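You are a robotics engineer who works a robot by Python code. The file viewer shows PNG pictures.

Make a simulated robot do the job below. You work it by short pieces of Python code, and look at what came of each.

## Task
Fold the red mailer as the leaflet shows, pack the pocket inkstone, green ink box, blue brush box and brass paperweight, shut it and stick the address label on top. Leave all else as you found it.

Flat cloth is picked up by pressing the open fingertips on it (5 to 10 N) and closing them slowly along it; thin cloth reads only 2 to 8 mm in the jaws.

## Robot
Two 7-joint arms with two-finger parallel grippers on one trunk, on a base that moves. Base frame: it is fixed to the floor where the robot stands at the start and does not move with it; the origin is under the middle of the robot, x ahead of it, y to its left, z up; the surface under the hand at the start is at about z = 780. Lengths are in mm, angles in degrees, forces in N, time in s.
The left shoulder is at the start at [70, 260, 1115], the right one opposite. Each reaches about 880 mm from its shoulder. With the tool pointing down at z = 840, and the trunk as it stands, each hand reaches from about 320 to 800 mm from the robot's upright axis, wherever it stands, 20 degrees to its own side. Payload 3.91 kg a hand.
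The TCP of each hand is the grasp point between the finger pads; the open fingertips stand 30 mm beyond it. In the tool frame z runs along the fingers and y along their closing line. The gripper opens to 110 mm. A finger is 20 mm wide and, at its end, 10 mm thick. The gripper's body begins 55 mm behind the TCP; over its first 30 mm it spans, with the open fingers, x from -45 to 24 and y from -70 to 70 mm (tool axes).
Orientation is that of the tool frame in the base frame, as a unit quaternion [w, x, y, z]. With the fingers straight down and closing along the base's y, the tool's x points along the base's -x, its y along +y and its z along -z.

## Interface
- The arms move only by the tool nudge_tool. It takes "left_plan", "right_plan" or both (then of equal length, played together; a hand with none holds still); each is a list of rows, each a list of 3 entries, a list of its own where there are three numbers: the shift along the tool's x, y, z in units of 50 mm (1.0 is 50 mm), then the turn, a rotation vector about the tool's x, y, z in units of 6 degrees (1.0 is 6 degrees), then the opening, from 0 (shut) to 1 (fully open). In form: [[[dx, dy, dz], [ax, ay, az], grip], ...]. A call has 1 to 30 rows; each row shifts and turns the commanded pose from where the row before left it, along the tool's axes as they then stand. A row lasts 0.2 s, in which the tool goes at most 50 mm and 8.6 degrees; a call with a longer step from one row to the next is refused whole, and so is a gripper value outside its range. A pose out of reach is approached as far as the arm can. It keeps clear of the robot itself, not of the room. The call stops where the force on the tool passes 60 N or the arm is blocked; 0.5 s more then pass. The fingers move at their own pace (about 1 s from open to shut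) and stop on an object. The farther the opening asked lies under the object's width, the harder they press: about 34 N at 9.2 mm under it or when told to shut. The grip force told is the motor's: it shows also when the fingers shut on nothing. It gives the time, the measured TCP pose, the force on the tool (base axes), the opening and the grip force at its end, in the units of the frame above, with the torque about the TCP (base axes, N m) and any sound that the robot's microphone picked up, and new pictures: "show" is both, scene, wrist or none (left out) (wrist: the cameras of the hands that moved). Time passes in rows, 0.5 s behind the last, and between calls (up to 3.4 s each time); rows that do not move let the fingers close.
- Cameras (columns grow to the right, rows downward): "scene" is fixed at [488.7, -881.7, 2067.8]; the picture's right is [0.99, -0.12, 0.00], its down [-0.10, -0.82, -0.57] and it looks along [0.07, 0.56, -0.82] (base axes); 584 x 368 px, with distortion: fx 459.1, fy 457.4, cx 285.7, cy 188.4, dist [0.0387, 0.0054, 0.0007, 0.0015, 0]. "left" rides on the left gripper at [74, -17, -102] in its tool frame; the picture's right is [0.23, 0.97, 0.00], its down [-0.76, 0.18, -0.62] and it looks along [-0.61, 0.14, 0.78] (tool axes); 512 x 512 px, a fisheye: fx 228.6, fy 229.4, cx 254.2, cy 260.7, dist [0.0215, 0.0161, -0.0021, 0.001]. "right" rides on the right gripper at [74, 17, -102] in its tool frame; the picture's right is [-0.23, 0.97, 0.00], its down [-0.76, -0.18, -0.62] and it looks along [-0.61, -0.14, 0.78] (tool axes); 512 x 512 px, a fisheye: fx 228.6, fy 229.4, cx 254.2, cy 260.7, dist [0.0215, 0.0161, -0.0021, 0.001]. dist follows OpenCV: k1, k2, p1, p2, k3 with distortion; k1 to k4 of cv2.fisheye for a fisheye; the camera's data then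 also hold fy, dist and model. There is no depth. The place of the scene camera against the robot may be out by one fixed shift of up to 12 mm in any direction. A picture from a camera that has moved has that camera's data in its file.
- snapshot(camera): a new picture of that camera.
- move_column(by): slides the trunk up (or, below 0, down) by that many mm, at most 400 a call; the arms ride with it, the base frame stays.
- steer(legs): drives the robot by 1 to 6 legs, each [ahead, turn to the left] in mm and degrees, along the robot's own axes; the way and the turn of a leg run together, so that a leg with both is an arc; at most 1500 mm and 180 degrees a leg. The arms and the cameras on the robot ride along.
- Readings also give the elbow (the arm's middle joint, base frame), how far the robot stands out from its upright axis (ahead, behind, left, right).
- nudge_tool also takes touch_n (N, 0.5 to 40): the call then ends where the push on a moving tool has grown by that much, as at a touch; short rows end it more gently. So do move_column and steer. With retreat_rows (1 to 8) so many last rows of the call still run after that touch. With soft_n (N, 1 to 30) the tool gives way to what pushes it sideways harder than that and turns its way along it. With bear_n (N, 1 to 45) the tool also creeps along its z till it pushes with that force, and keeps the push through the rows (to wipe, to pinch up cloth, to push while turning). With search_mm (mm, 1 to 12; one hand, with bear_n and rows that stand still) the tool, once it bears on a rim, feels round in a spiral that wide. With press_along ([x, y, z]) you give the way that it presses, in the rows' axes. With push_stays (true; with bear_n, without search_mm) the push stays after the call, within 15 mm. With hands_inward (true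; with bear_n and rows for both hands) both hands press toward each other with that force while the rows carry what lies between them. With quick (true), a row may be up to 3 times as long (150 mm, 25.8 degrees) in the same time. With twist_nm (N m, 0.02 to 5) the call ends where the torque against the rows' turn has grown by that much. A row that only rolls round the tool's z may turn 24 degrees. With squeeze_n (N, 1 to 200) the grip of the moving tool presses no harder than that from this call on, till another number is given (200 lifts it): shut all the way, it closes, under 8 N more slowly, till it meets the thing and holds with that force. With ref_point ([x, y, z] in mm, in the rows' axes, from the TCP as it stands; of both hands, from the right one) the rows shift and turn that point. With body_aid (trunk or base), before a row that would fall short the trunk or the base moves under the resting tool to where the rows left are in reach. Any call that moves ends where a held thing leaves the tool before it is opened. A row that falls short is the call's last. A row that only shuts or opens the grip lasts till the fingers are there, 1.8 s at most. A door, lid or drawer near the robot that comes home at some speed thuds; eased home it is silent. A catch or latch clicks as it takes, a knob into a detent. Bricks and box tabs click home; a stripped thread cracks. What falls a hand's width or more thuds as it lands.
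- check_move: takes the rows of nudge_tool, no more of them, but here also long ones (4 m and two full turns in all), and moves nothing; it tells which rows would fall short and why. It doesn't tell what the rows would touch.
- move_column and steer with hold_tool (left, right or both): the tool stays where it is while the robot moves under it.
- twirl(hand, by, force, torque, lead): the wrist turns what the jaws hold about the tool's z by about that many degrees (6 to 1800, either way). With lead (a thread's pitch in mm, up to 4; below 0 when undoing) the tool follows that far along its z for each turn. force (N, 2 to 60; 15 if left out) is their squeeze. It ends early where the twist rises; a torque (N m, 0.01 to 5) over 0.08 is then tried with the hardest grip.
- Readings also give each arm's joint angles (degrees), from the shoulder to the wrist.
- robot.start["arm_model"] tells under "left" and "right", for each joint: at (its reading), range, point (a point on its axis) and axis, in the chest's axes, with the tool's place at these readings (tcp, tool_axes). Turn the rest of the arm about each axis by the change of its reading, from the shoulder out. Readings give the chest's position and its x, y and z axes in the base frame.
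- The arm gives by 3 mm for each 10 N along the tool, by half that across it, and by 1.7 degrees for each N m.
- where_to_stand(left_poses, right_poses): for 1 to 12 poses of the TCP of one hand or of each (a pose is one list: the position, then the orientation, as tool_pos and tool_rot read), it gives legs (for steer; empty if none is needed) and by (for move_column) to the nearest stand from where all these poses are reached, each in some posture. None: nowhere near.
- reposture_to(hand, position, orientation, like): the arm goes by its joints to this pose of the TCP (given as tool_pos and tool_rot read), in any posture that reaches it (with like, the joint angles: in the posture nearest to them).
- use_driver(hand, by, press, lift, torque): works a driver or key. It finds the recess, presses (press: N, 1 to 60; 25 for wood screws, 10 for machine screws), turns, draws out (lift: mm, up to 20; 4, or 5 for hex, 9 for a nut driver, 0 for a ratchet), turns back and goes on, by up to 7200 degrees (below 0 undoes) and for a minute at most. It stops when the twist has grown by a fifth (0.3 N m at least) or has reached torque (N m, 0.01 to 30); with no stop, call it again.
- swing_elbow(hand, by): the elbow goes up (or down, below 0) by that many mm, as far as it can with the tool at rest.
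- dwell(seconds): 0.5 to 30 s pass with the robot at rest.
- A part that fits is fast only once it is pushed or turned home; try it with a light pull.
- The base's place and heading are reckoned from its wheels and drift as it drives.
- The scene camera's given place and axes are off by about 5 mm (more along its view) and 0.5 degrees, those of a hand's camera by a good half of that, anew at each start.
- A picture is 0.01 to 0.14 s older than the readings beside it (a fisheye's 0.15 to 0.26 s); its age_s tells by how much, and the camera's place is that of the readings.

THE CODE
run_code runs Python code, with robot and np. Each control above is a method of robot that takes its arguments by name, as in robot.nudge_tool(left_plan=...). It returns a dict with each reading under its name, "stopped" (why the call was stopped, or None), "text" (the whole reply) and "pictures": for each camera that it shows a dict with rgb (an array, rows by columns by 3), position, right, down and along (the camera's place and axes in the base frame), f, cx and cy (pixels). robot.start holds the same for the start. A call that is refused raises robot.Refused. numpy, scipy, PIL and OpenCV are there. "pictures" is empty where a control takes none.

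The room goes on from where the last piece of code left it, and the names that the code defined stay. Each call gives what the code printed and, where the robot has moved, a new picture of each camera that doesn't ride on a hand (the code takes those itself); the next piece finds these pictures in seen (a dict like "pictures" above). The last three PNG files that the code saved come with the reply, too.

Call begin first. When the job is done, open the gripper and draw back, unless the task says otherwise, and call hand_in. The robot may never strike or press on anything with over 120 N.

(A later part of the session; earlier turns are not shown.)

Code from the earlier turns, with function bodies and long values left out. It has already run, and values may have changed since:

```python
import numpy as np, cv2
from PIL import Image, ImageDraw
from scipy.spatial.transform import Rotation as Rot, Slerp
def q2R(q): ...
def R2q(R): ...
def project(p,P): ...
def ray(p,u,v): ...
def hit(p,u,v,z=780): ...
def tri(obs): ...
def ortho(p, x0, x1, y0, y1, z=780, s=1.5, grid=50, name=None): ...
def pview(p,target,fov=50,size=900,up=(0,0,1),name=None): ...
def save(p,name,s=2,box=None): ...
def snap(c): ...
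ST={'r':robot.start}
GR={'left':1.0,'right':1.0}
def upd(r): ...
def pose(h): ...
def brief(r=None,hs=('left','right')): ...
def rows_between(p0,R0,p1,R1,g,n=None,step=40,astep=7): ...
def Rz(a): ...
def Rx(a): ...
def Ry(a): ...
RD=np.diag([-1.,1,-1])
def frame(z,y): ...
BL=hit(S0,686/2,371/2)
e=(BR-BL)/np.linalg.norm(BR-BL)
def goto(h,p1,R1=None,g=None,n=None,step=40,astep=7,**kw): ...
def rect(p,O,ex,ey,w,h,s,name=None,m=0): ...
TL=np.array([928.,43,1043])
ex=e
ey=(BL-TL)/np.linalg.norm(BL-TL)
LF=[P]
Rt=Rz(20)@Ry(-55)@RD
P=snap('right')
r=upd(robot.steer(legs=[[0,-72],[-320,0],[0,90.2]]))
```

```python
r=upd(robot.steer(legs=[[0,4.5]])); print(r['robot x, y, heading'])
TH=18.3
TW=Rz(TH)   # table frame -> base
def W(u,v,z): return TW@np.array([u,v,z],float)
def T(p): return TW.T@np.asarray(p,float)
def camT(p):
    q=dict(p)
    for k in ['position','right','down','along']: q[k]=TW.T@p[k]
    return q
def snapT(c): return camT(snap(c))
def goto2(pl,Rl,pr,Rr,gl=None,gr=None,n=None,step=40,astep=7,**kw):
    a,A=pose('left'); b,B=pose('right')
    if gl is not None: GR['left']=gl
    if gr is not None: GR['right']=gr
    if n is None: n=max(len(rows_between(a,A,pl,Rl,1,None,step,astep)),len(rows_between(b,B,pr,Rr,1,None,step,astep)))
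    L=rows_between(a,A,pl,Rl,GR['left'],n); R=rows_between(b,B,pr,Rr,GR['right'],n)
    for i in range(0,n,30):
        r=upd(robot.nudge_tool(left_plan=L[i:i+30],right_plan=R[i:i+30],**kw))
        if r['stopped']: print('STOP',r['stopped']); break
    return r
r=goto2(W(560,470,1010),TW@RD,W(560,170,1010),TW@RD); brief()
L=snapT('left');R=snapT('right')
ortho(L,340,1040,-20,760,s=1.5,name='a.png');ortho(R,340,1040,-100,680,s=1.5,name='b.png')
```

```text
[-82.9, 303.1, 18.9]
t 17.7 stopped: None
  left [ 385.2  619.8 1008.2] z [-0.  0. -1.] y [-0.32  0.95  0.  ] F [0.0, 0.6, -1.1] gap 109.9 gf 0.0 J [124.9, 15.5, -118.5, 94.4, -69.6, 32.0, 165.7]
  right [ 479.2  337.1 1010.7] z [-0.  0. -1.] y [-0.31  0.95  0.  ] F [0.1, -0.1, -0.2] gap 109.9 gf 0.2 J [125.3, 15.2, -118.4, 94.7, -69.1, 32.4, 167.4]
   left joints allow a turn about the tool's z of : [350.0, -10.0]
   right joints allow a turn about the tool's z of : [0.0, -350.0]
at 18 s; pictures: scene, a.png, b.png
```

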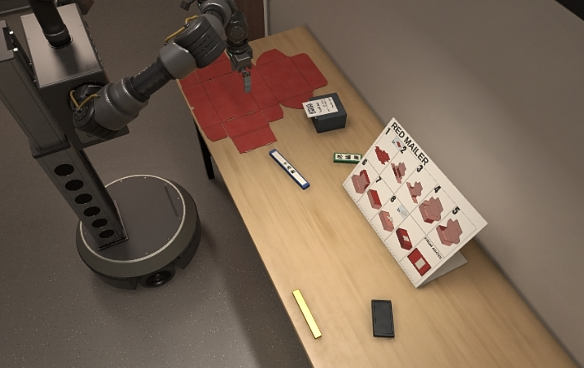

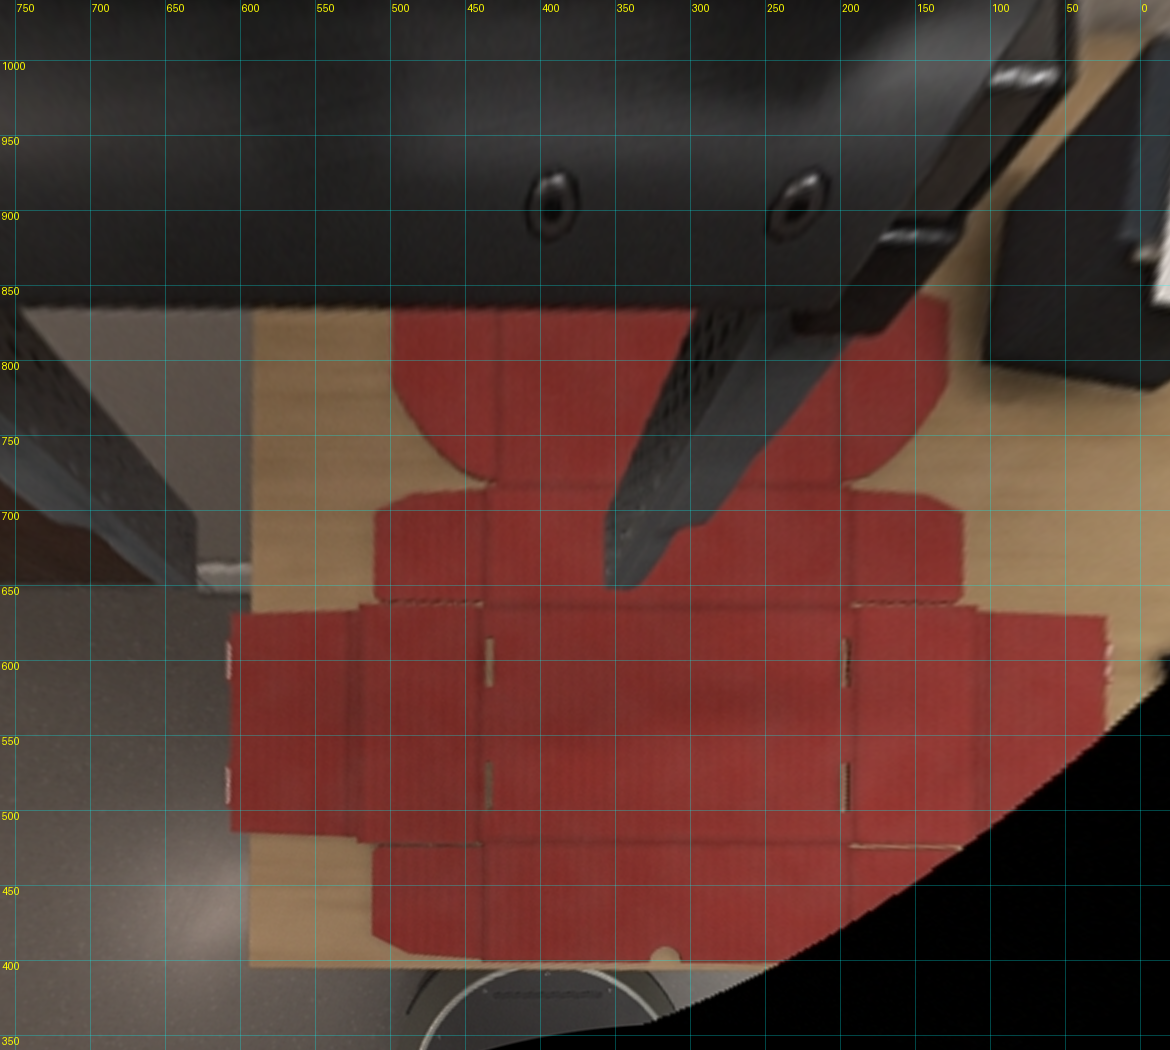

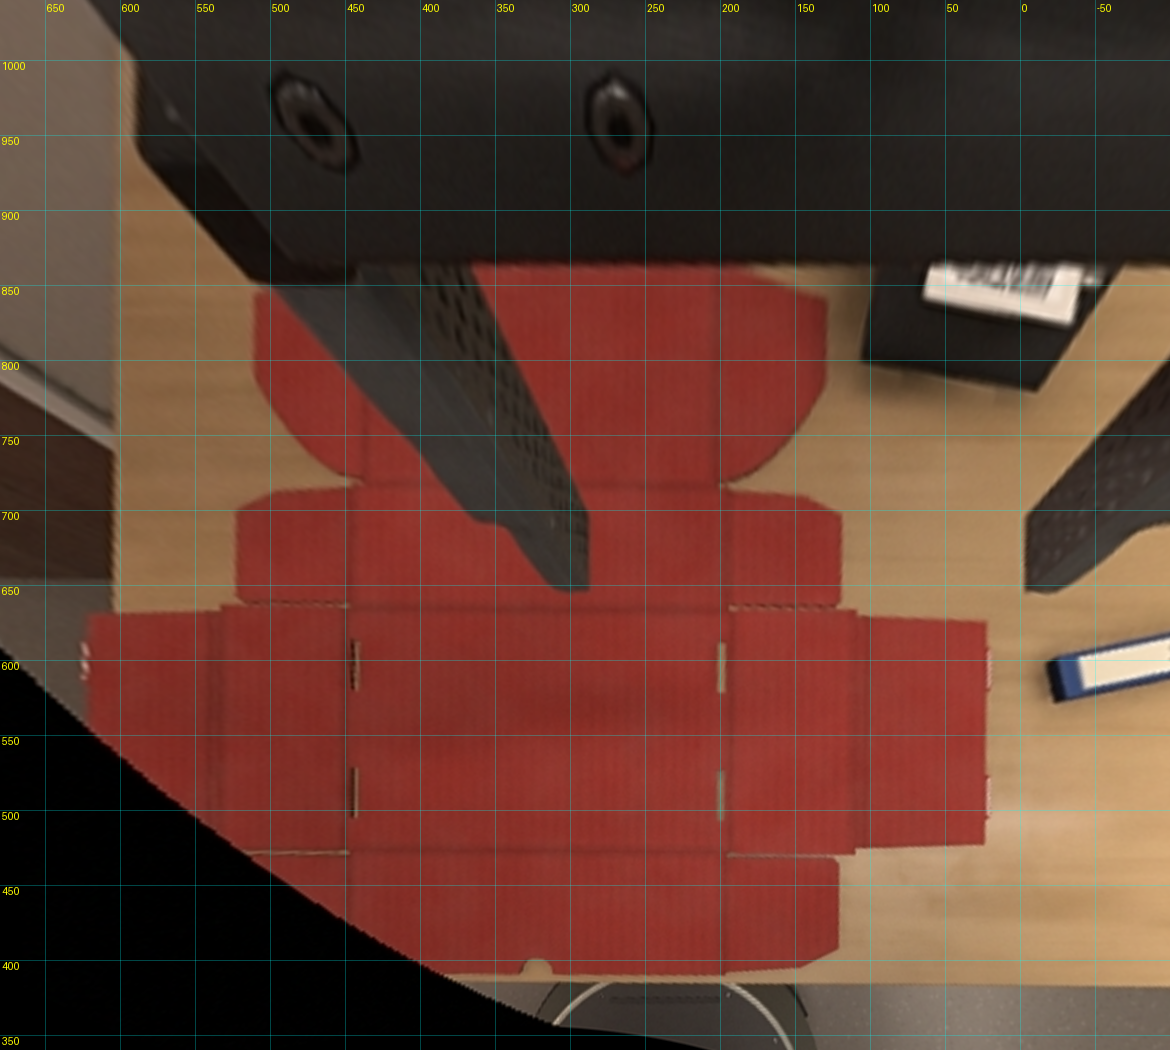

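```python
def poseT(h):
    p,R=pose(h); return TW.T@p, TW.T@R
def gT(h,p,R=None,g=None,**kw):
    return goto(h,TW@np.array(p,float),None if R is None else TW@R,g,**kw)
def bT(hs=('left','right')):
    r=ST['r']; print('t',r.get('t'),'stopped:',r.get('stopped'))
    for h in hs:
        p,R=poseT(h)
        print(' ',h,np.round(p,1),'z',np.round(R[:,2],2),'y',np.round(R[:,1],2),'F',np.round(T(r[h+'_wrist_force']),1),'gap',r[h+'_finger_gap'],'gf',r[h+'_gripper_force'],'J',r[h+'_joint angles'])
    for k in r:
        if k not in robot.start and 'joints allow' not in k: print('  ',k,':',r[k])
VIEWS={'left':[L],'right':[R]}
gT('right',[520,-20,1030],RD)
for p,Rr in [([600,400,960],Rz(-20)@RD),([640,330,980],Rz(-60)@RD),([600,330,940],Rz(-100)@RD),([720,380,960],Rz(-40)@Ry(-15)@RD),([560,420,900],Rz(-30)@Ry(15)@RD),([600,330,1020],Rz(-150)@RD)]:
    gT('left',p,Rr); robot.dwell(seconds=0.5); VIEWS['left'].append(snapT('left')); bT(['left'])
ims=[Image.fromarray(v['rgb']) for v in VIEWS['left'][1:]]
def sheet(ims,name,cols=3):
    w,h=ims[0].size; rws=(len(ims)+cols-1)//cols
    S=Image.new('RGB',(w*cols,h*rws))
    for i,m in enumerate(ims): S.paste(m,((i%cols)*w,(i//cols)*h))
    S.save(name)
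sheet(ims,'a.png')
```

```text
t 21.0 stopped: None
  left [595.7 402.2 959.7] z [ 0.  0. -1.] y [0.34 0.94 0.  ] F [-0.7 -0.5  0. ] gap 109.9 gf 0.0 J [118.5, 3.9, -121.9, 81.0, -64.8, 32.6, 145.7]
t 23.3 stopped: None
  left [641.1 328.7 979.8] z [-0.01 -0.   -1.  ] y [ 0.86  0.5  -0.01] F [-0.4  0.4  0.3] gap 109.9 gf 0.1 J [117.9, -13.9, -134.5, 54.5, -61.0, 51.1, 100.4]
t 25.4 stopped: None
  left [601.3 327.9 941.2] z [ 0.  0. -1.] y [ 0.98 -0.18  0.  ] F [ 0.2  0.  -0.1] gap 109.9 gf 0.0 J [117.8, -7.8, -128.0, 72.8, -56.8, 38.1, 71.8]
t 28.1 stopped: None
  left [722.  380.4 960.7] z [ 0.2  -0.17 -0.97] y [ 0.64  0.77 -0.  ] F [ 0.   0.4 -0.3] gap 109.9 gf 0.0 J [108.5, -1.5, -119.3, 48.6, -62.9, 30.1, 107.1]
t 30.1 stopped: None
  left [557.6 420.2 899.6] z [-0.21  0.13 -0.97] y [0.5  0.87 0.01] F [-1.  -0.4  1.4] gap 109.9 gf 0.0 J [111.1, 0.3, -124.1, 77.5, -73.6, 37.5, 130.7]
t 34.6 stopped: None
  left [ 601.5  332.8 1018.6] z [-0.   -0.01 -1.  ] y [ 0.5  -0.87  0.  ] F [ 0.3  0.3 -0.3] gap 109.9 gf 0.0 J [127.2, -8.9, -132.2, 71.0, -53.9, 49.9, 21.8]
at 35 s; pictures: scene, a.png
```

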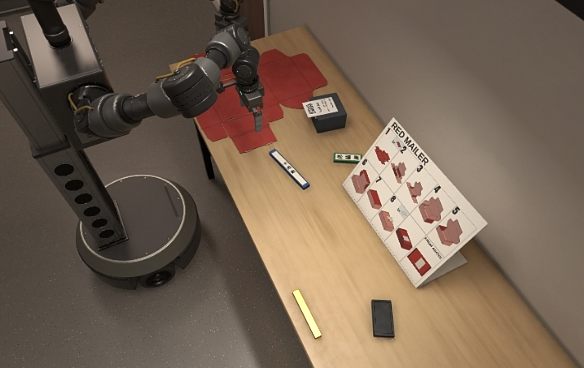

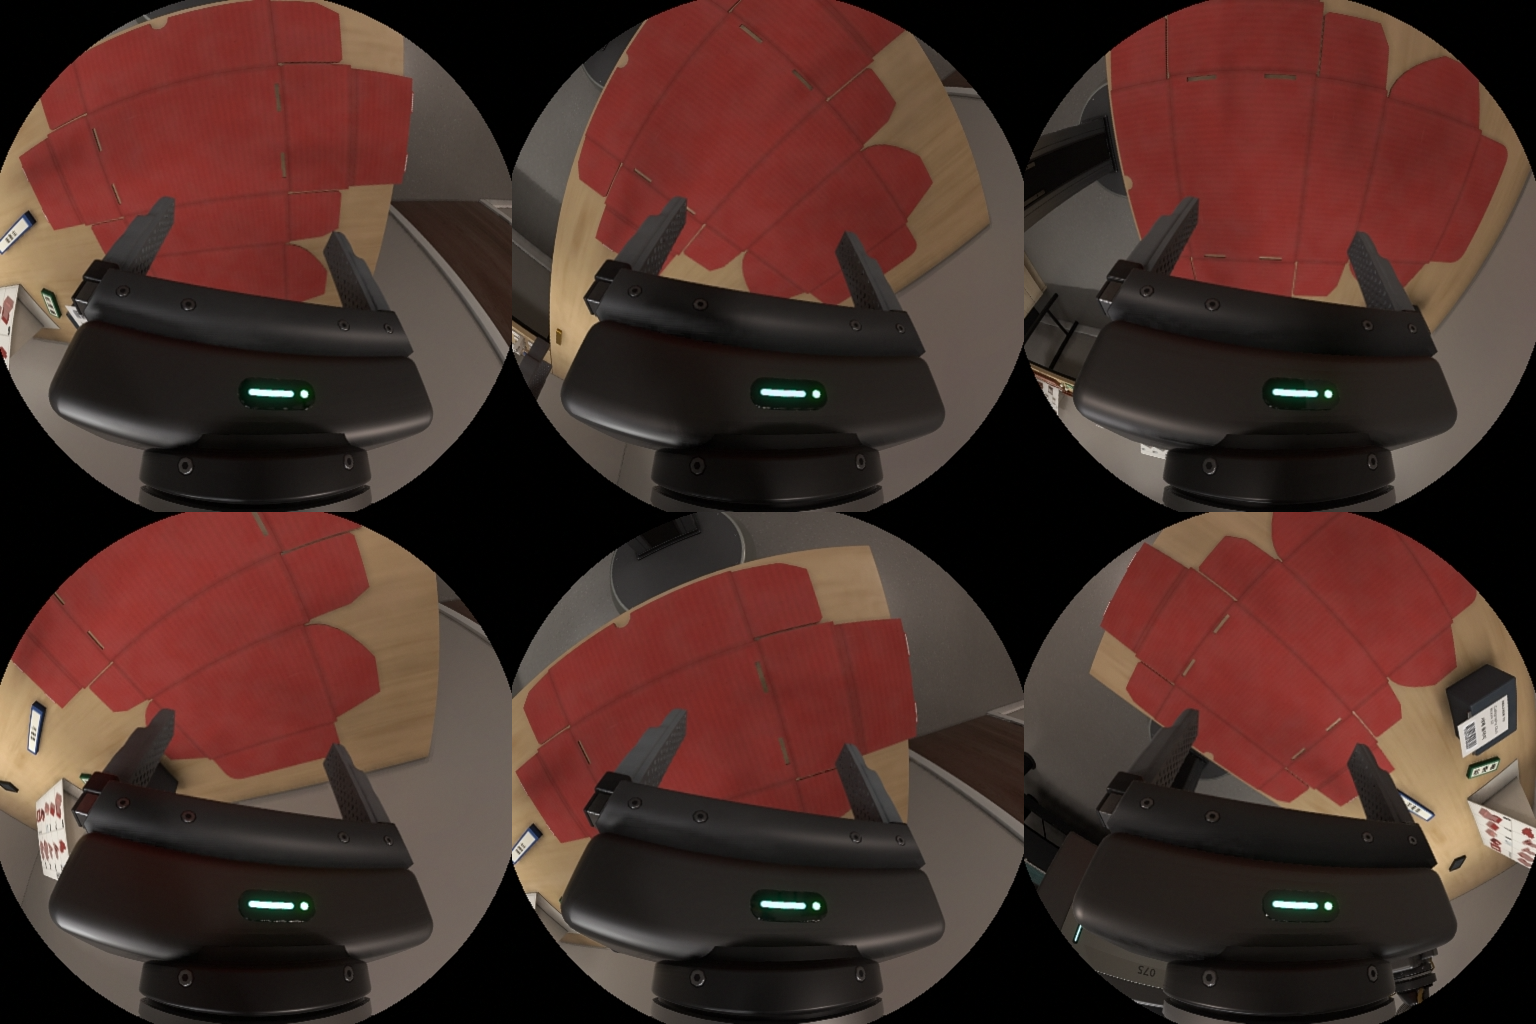

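```python
gT('left',[520,680,1020],Rz(-60)@RD)
for p,Rr in [([600,230,960],Rz(20)@RD),([640,300,980],Rz(60)@RD),([600,300,940],Rz(100)@RD),([740,260,980],Rz(40)@Ry(-15)@RD),([560,210,900],Rz(30)@Ry(15)@RD),([600,300,1020],Rz(150)@RD)]:
    gT('right',p,Rr); upd(robot.dwell(seconds=0.5)); VIEWS['right'].append(snapT('right')); bT(['right'])
sheet([Image.fromarray(v['rgb']) for v in VIEWS['right'][1:]],'a.png')
sheet([ortho(v,370,1000,-20,650,z=782,s=0.75,grid=100) for v in VIEWS['right'][1:]],'b.png')
sheet([ortho(v,370,1000,-20,650,z=782,s=0.75,grid=100) for v in VIEWS['left'][1:]],'c.png')
```

```text
t 40.6 stopped: None
  right [602.3 229.4 964.6] z [ 0. -0. -1.] y [-0.34  0.94 -0.  ] F [-0.5  1.1  0.2] gap 109.9 gf 0.1 J [118.4, 4.3, -121.3, 80.3, -66.3, 32.4, 145.2]
   left_mean force : [-0.01, 0.3, -0.36]
   right_mean force : [-0.09, -0.2, -0.3]
t 42.8 stopped: None
  right [637.8 301.4 980.2] z [ 0.  0. -1.] y [-0.87  0.5  -0.  ] F [0.3 0.4 0.5] gap 109.9 gf 0.0 J [118.5, -11.8, -132.3, 58.1, -61.3, 48.2, 102.3]
   left_mean force : [0.1, -0.38, 0.14]
   right_mean force : [0.26, -0.07, 0.43]
t 45.6 stopped: None
  right [601.  299.8 936.7] z [-0.  0. -1.] y [-0.98 -0.17  0.  ] F [-0.1  0.  -0.1] gap 109.9 gf 0.0 J [117.3, -7.0, -127.6, 73.2, -57.3, 37.5, 72.6]
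   left_mean force : [0.0, 0.04, 0.13]
   right_mean force : [-0.33, -0.19, 0.24]
t 48.2 stopped: None
  right [738.6 260.6 980.8] z [ 0.19  0.17 -0.97] y [-0.64  0.77  0.  ] F [-0.1  0.  -0.1] gap 109.9 gf 0.1 J [108.7, -7.9, -125.9, 35.5, -63.9, 40.1, 103.1]
   left_mean force : [0.28, -0.11, 0.1]
   right_mean force : [-0.52, 0.5, 0.27]
t 50.4 stopped: None
  right [560.1 209.2 899.1] z [-0.22 -0.13 -0.97] y [-0.5   0.87 -0.01] F [ 0.7 -0.1 -0.4] gap 109.9 gf 0.1 J [111.3, 0.8, -124.7, 77.8, -73.2, 38.3, 131.6]
   left_mean force : [-0.2, 0.09, -0.24]
   right_mean force : [-0.02, -0.29, 0.19]
t 55.0 stopped: None
  right [ 599.8  300.2 1020.7] z [ 0.  0. -1.] y [-0.5  -0.87 -0.  ] F [-0.2  0.3  0.2] gap 109.9 gf 0.1 J [126.4, -8.1, -129.1, 71.0, -58.2, 47.7, 20.7]
   left_mean force : [0.19, -0.16, 0.25]
   right_mean force : [0.09, 0.24, 0.42]
at 55 s; pictures: scene, a.png, b.png, c.png
```

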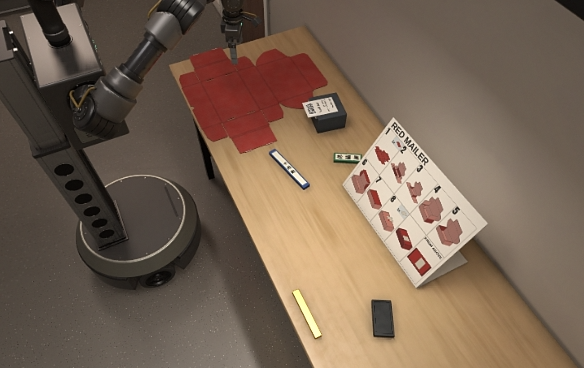

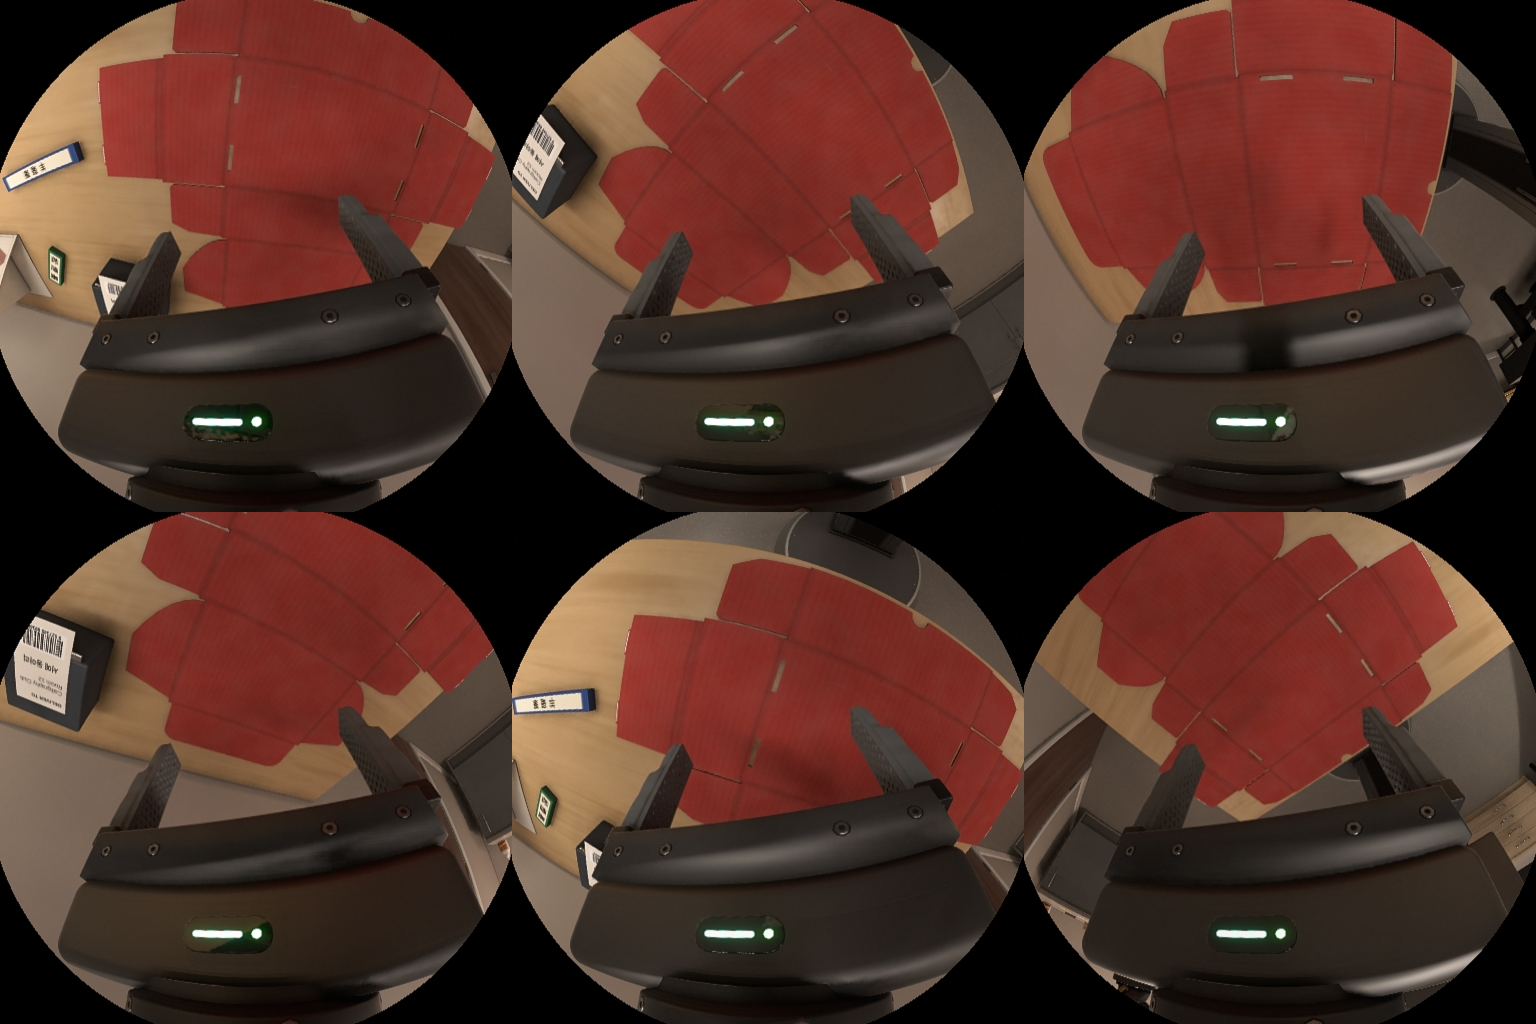

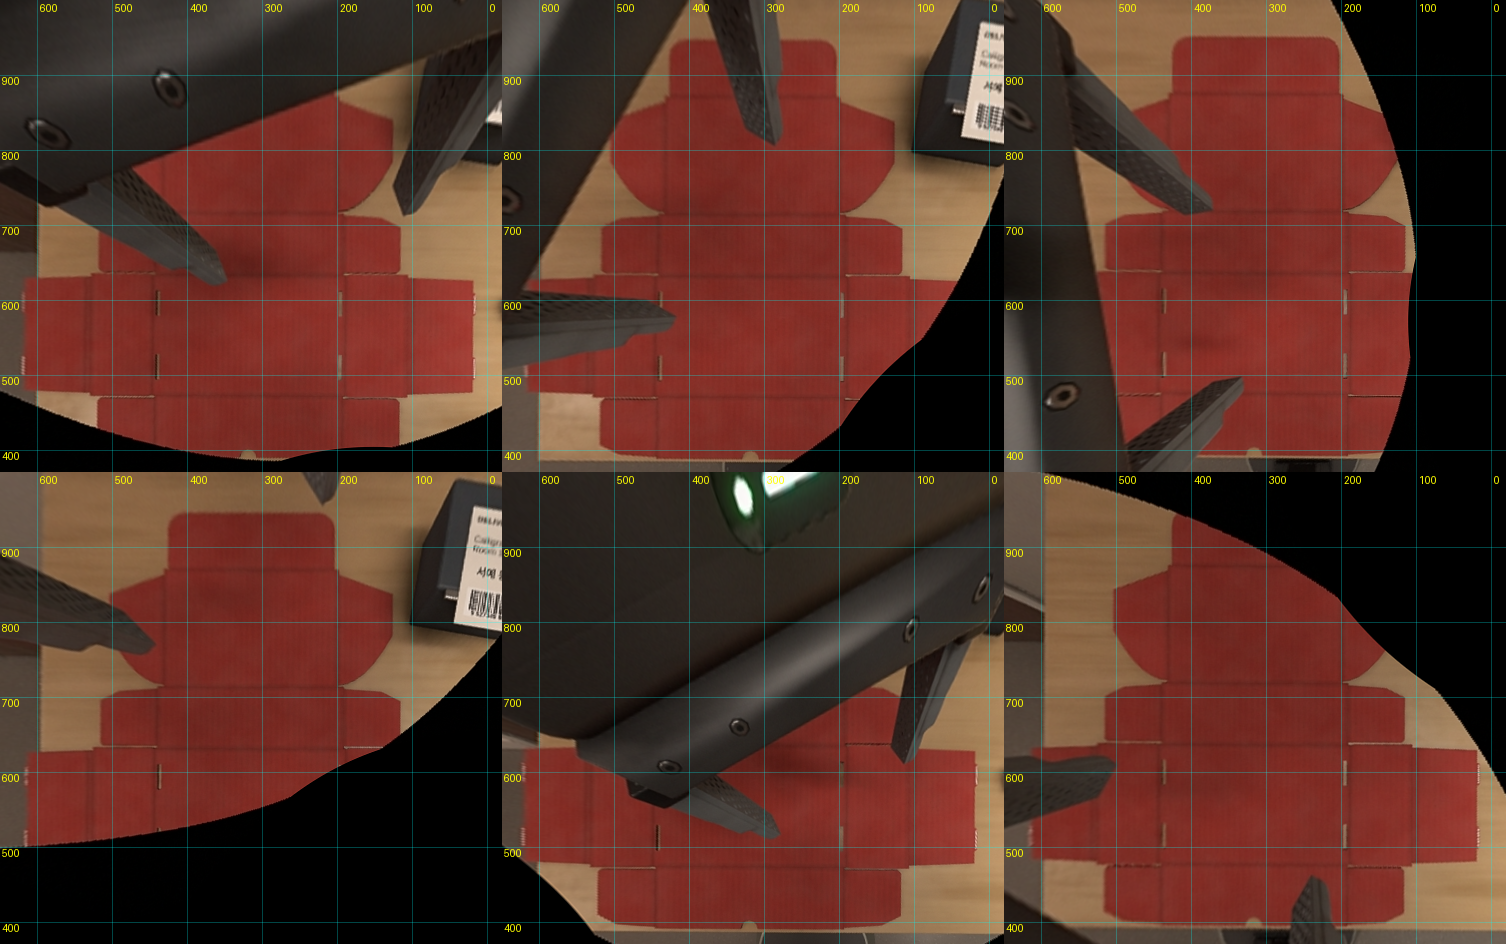

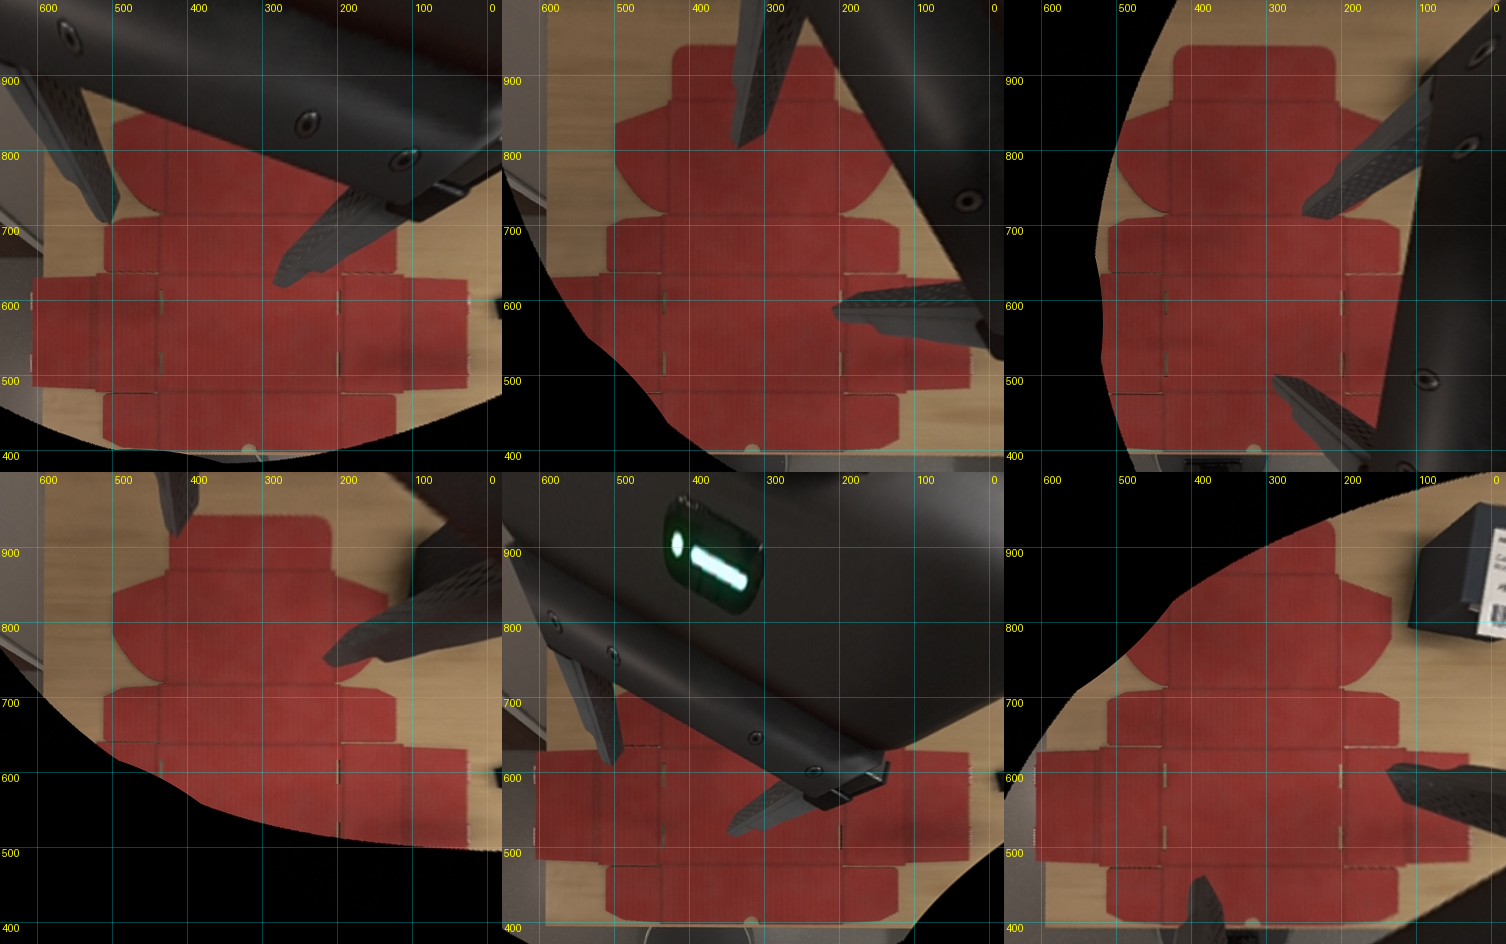

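```python
from scipy.optimize import least_squares
FE=[(403,317),(630,607),(486,607),(630,23),(484,23),(703,508),(702,122),(413,508),(411,122),(718,440),(717,194),(843,500),(843,128),(868,430),(868,203),(935,422),(935,213),(598,435),(515,435),(598,197),(515,197),(637,516),(479,516),(637,114),(479,114)]
def gmask(h):
    m=np.zeros((512,512),np.uint8); cv2.circle(m,(254,260),258,1,-1)
    poly=np.array([(0,512),(0,330),(70,290),(85,255),(130,208),(165,190),(182,195),(182,230),(160,275),(330,300),(320,245),(330,225),(345,225),(400,295),(425,330),(512,420),(512,512)])
    if h=='right': poly=np.stack([510-poly[:,0],poly[:,1]],1)
    cv2.fillPoly(m,[poly.astype(np.int32)],0); return m
GM={h:gmask(h) for h in ['left','right']}
def patch(p,h,c,rad,s=2,z=782):
    g=np.arange(-rad*s,rad*s+1)/s; X,Y=np.meshgrid(c[0]+g,c[1]+g,indexing='ij')
    uv=project(p,np.stack([X,Y,np.full_like(X,z)],-1)).astype(np.float32)
    f=p['rgb'].astype(np.float32); ch=(f[...,1]+2)/(f[...,0]+f[...,1]+f[...,2]+6)
    return cv2.remap(f[...,1],uv[...,0],uv[...,1],cv2.INTER_CUBIC), cv2.remap(GM[h],uv[...,0],uv[...,1],cv2.INTER_NEAREST), np.linalg.norm(uv[0,0]-uv[-1,-1])*np.linalg.norm(uv[0,-1]-uv[-1,0])
AV=[(h,v) for h in VIEWS for v in VIEWS[h]]
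OBS=[]
for fi,c in enumerate(FE):
    rad=22 if 17<=fi<=20 else 16
    cand=[(patch(v,h,c,rad),i) for i,(h,v) in enumerate(AV)]
    cand=[(a[2],i,a[0]) for a,i in cand if a[1].min()>0]
    if len(cand)<3: continue
    _,i0,tm=max(cand,key=lambda a:a[0])
    for _,i,_2 in cand:
        h,v=AV[i]; big=patch(v,h,c,rad+14)[0]
        sc=cv2.matchTemplate(big,tm,cv2.TM_CCOEFF_NORMED); a,b=np.unravel_index(sc.argmax(),sc.shape)
        if sc.max()<(0.6 if 17<=fi<=20 else 0.9) or a in(0,sc.shape[0]-1) or b in(0,sc.shape[1]-1): continue
        da=(sc[a-1,b]-sc[a+1,b])/2/(sc[a-1,b]-2*sc[a,b]+sc[a+1,b]); db=(sc[a,b-1]-sc[a,b+1])/2/(sc[a,b-1]-2*sc[a,b]+sc[a,b+1])
        X=np.array([c[0]+(a+da)/2-14,c[1]+(b+db)/2-14,782]); OBS.append((i,fi,project(v,X)))
print(len(OBS))
def corr(p,x):
    q=dict(p); M=np.stack([p['right'],p['down'],p['along']],1)
    q['position']=p['position']+M@x[:3]; M2=M@Rot.from_rotvec(np.radians(x[3:6])).as_matrix()
    q['right'],q['down'],q['along']=M2.T
    if len(x)>6: q['f']=p['f']*(1+x[6]/100); q['fy']=p['fy']*(1+x[6]/100)
    return q
nF=len(FE)
def res(x,pv=0.3):
    cs={'left':x[:7],'right':x[7:14]}; P=x[14:14+3*nF].reshape(-1,3); dv=x[14+3*nF:].reshape(-1,6)
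    cams=[corr(corr(v,cs[h]),dv[i]) for i,(h,v) in enumerate(AV)]
    r=[project(cams[i],P[fi])-uv for i,fi,uv in OBS]
    return np.concatenate([np.ravel(r)/0.3,x[:14]/np.tile([3,3,3,.4,.4,.4,.3],2),(P-np.c_[FE,np.full(nF,782)]).ravel()/30,(dv/[.5,.5,.5,.06,.06,.06]).ravel()])
x0=np.r_[np.zeros(14),np.c_[FE,np.full(nF,782)].ravel(),np.zeros(6*len(AV))]
sol=least_squares(res,x0,loss='soft_l1',max_nfev=25)
x=sol.x; print(np.round(x[:7],2),np.round(x[7:14],2)); PF=x[14:14+3*nF].reshape(-1,3); print(np.round(PF,1))
print('rms px',np.sqrt(np.mean((res(x)[:2*len(OBS)]*.3)**2))); print(np.round(x[14+3*nF:].reshape(-1,6),2))
```

```text
155
[ 0.2   1.44 -5.96 -0.16  0.17  0.04 -0.01] [ 0.88  0.53  3.06 -0.08  0.02 -0.14  0.27]
[[401.7 317.  784.2]
 [631.4 610.9 785.7]
 [485.4 610.2 785.8]
 [629.7  28.5 784.5]
 [487.4  28.7 785.2]
 [699.7 510.1 784.6]
 [704.  125.7 784.4]
 [411.8 510.3 785.1]
 [416.1 124.8 784.9]
 [716.3 441.2 782.2]
 [719.3 196.2 782.5]
 [842.  502.5 784.8]
 [843.1 132.1 784.6]
 [872.4 432.  783.5]
 [863.  206.8 783.9]
 [940.3 425.1 783.6]
 [932.  215.7 784.6]
 [597.4 437.5 782.8]
 [515.2 436.7 782.8]
 [597.3 200.2 782.9]
 [516.7 198.  782.8]
 [637.  519.4 784. ]
 [478.4 518.9 784.2]
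 [639.7 117.6 784.3]
 [482.3 117.  784.6]]
rms px 0.16977159666703903
[[ 1.52  0.3  -0.07 -0.01  0.06  0.  ]
 [-0.18 -0.01  0.56 -0.01  0.   -0.04]
 [-0.05 -0.2   0.23  0.   -0.02  0.02]
 [-0.75  0.17 -0.12  0.01 -0.08 -0.  ]
 [-1.48 -0.01 -0.57 -0.02 -0.02 -0.02]
 [ 0.62 -0.12  0.23  0.    0.04  0.01]
 [ 0.29 -0.07 -0.37  0.02  0.02  0.03]
 [ 0.05  0.54  0.31 -0.02  0.   -0.07]
 [ 0.36 -0.39  0.59  0.    0.03  0.02]
 [-1.98 -0.25  0.23  0.02 -0.03 -0.01]
 [ 0.32  0.07 -0.5   0.    0.01  0.01]
 [ 0.2  -0.11 -0.27  0.01  0.02  0.03]
 [-0.21 -0.   -0.   -0.   -0.01 -0.01]
 [-0.1   0.24 -0.22 -0.   -0.02  0.01]]
at 55 s; pictures: none, as the robot has not moved
```

```python
CAL={'left':x[:7].copy(),'right':x[7:14].copy()}; DV=x[14+3*nF:].reshape(-1,6)
def cam(h): return corr(snapT(h),CAL[h]) if h!='scene' else snapT(h)
cams=[corr(corr(v,CAL[h]),DV[i]) for i,(h,v) in enumerate(AV)]
def mosaic(x0,x1,y0,y1,z,s):
    xs=x1-np.arange(int((x1-x0)*s))/s; ys=y1-np.arange(int((y1-y0)*s))/s
    X,Y=np.meshgrid(xs,ys,indexing='ij'); P=np.stack([X,Y,np.full_like(X,z)],-1)
    acc=np.zeros(X.shape+(3,)); wt=np.zeros(X.shape)
    for (h,_),p in zip(AV,cams):
        uv=project(p,P).astype(np.float32); d=np.linalg.norm(P-p['position'],axis=-1)
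        w=cv2.remap(cv2.erode(GM[h],np.ones((9,9))),uv[...,0],uv[...,1],cv2.INTER_NEAREST)*((p['position'][2]-z)/d**2*100)**6
        acc+=w[...,None]*cv2.remap(p['rgb'],uv[...,0],uv[...,1],cv2.INTER_CUBIC); wt+=w
    im=Image.fromarray(np.clip(acc/np.maximum(wt,1e-12)[...,None]*1.3,0,255).astype(np.uint8))
    d=ImageDraw.Draw(im,'RGBA')
    for x_ in range(int(np.ceil(x0/10)*10),int(x1),10):
        d.line([(0,(x1-x_)*s),(12 if x_%50 else im.width,(x1-x_)*s)],fill=(0,255,255,200 if x_%50 else 50))
        if x_%50==0:d.text((14,(x1-x_)*s),str(x_),fill=(255,255,0))
    for y in range(int(np.ceil(y0/10)*10),int(y1),10):
        d.line([((y1-y)*s,0),((y1-y)*s,12 if y%50 else im.height)],fill=(0,255,255,200 if y%50 else 50))
        if y%50==0:d.text(((y1-y)*s+2,14),str(y),fill=(255,255,0))
    return im
mosaic(370,1030,0,640,783.5,2).save('a.png'); mosaic(380,730,300,640,783.5,4).save('b.png')
```

```text
at 55 s; pictures: a.png, b.png
```

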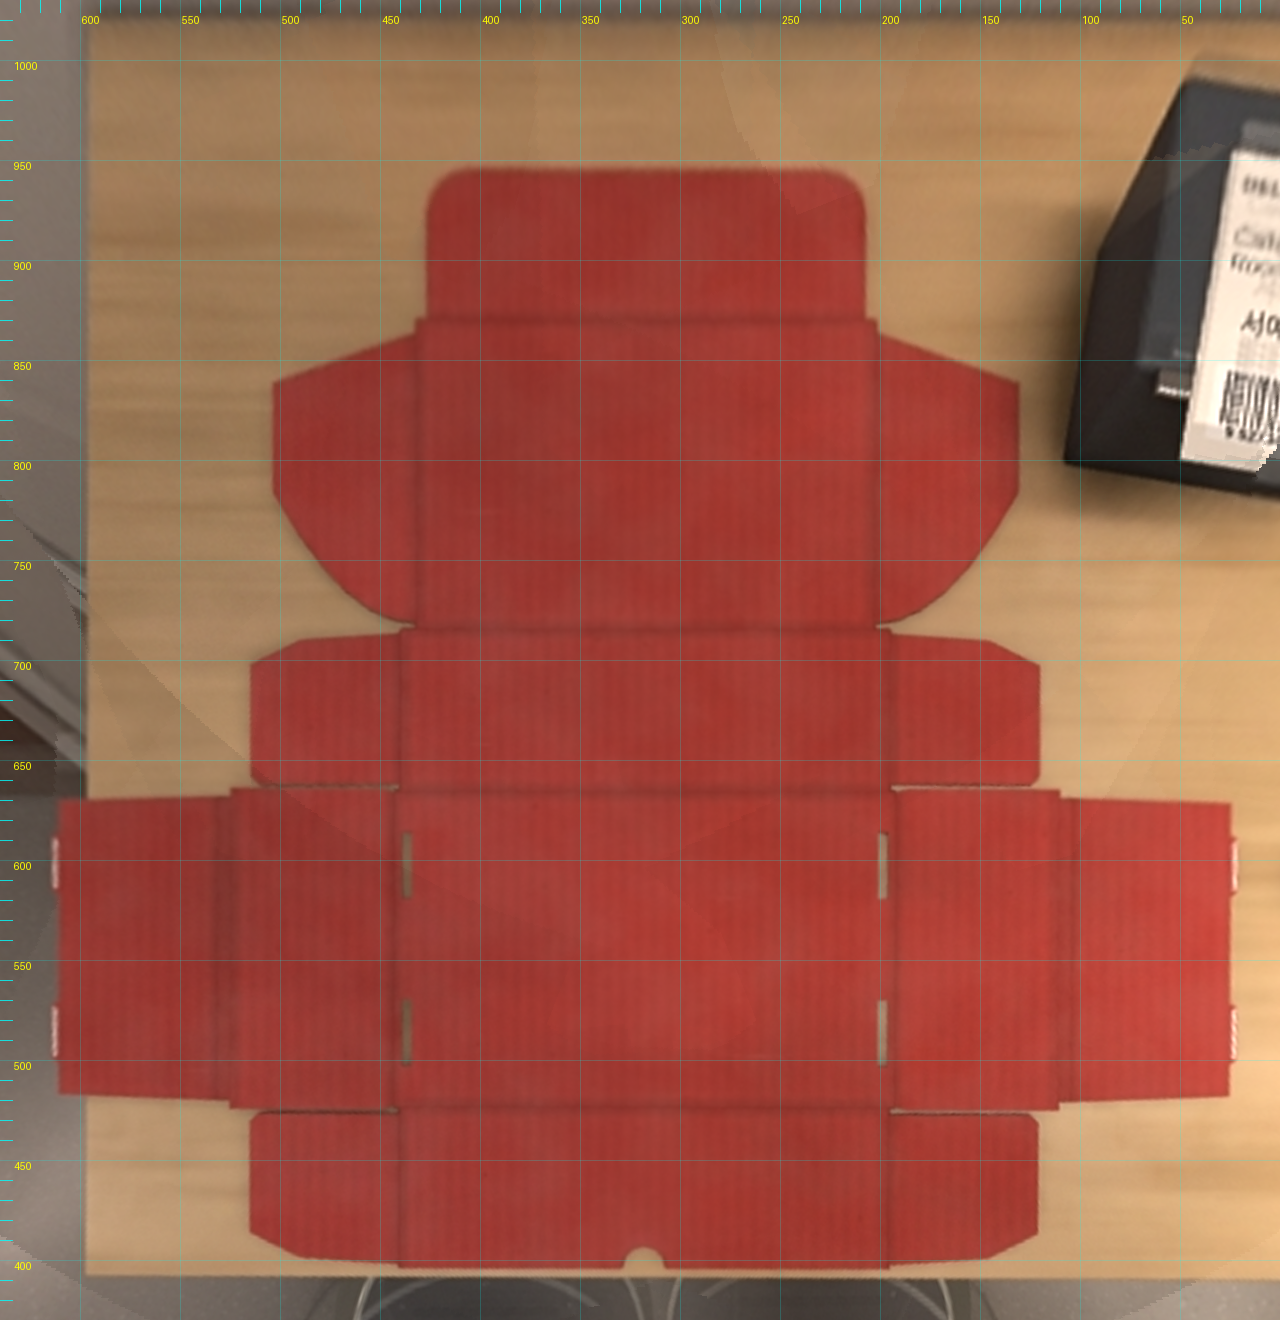

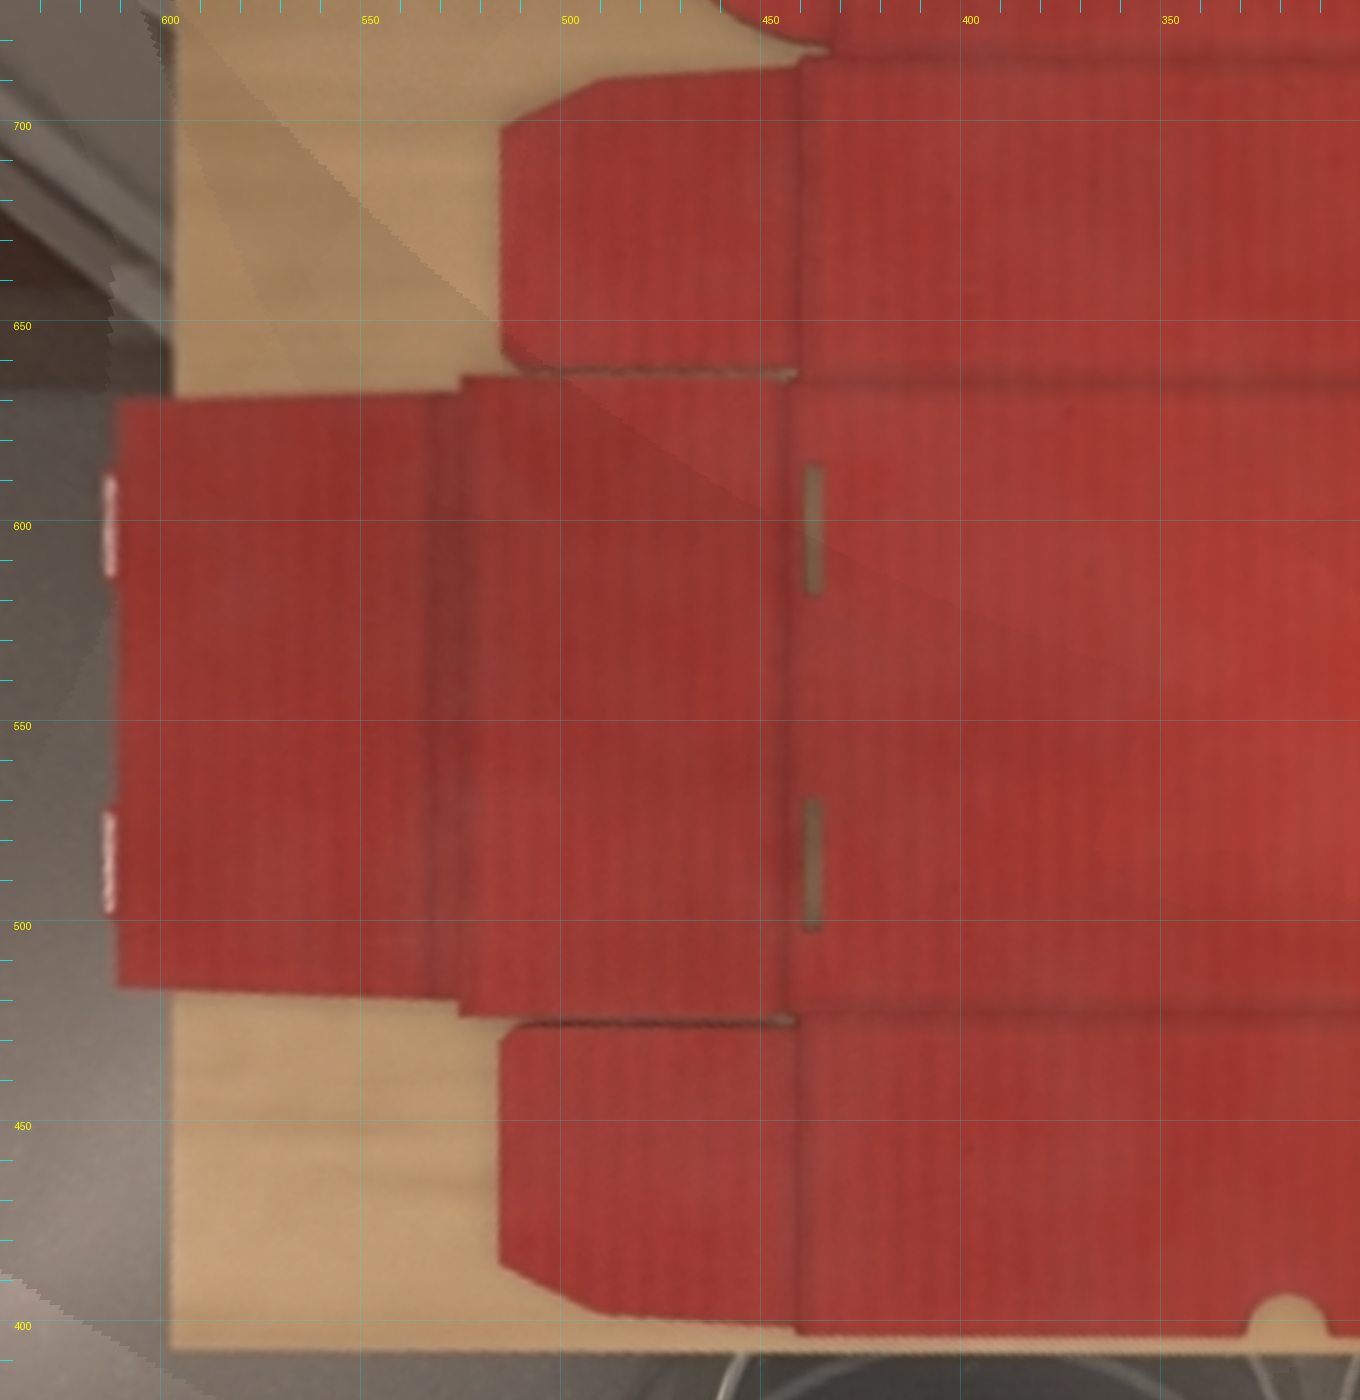

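```python
import time
gT('right',[560,200,1000],Rz(90)@RD,g=0.4); bT(['right'])
def tilt(az,t,roll=0):
    # tool leaning t deg from vertical, fingers pointing toward azimuth az; roll 0: camera on the upper side
    return Rz(az)@Ry(-t)@RD@Rz(180+roll)
print(np.round(tilt(-90,70),2))
def chk(h,p,R):
    p0,R0=pose(h); rows=rows_between(p0,R0,TW@np.array(p,float),TW@R,GR[h],step=60,astep=12)
    return robot.check_move(**{h+'_plan':rows[:30]})['text']
print(chk('left',[560,370,960],tilt(-90,75)))
print(chk('left',[560,370,1010],tilt(-90,75,180)))
```

```text
t 57.3 stopped: None
  right [ 559.2  200.6 1003.1] z [-0. -0. -1.] y [-1. -0.  0.] F [-0.4  0.3 -0.8] gap 44.3 gf 0.1 J [123.1, 11.7, -115.8, 92.8, -70.3, 31.6, 79.5]
[[ 0.   -1.    0.  ]
 [-0.34 -0.   -0.94]
 [ 0.94  0.   -0.34]]
left hand would fall short: row 10, 11, 12, 13, 14 (row 10: joint 5, 7 at its end (1 is at the shoulder); short by 9.0 mm and 4.0 degrees; another posture of the arm reaches the last pose; with body_aid the robot looks for a place from which the rows are in reach)
every row is in reach
at 57 s; pictures: scene
```

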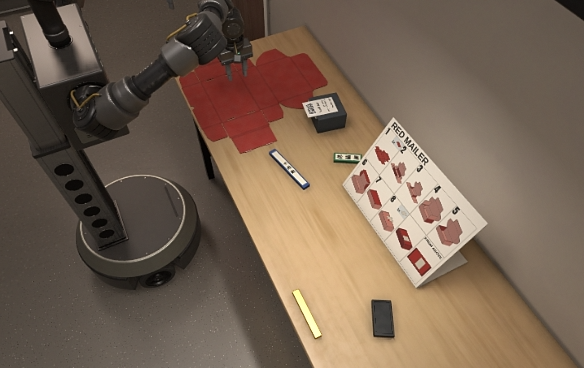

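```python
def fprof(h,name,xp=10):
    P=cam(h); p,R=poseT(h)
    im=rect(P,p+R@np.array([xp,-50,-60]),R[:,1],R[:,2],100,100,9)
    d=ImageDraw.Draw(im,'RGBA')
    for k in range(0,100,10):
        d.line([(k*9,0),(k*9,900)],fill=(0,255,255,60)); d.text((k*9+2,2),str(k-50)); d.line([(0,k*9),(900,k*9)],fill=(0,255,255,60)); d.text((2,k*9),str(k-60))
    im.save(name)
fprof('right','a.png')
gT('left',[560,330,1020],tilt(-90,75,180)); bT()
P=cam('left'); pview(P,poseT('right')[0],fov=50,name='b.png'); save(P,'c.png')
```

```text
t 60.3 stopped: None
  left [ 562.6  329.4 1018.2] z [-0.   -0.96 -0.26] y [ 1. -0.  0.] F [0.3 0.7 0.3] gap 109.9 gf 0.1 J [92.9, 36.4, -100.5, 102.7, -7.5, 23.4, 83.3]
  right [ 559.3  200.4 1002.8] z [-0. -0. -1.] y [-1. -0.  0.] F [-0.3 -0.3 -0.2] gap 44.3 gf 0.0 J [123.0, 11.7, -115.8, 92.8, -70.2, 31.5, 79.6]
at 60 s; pictures: scene, a.png, b.png, c.png
```

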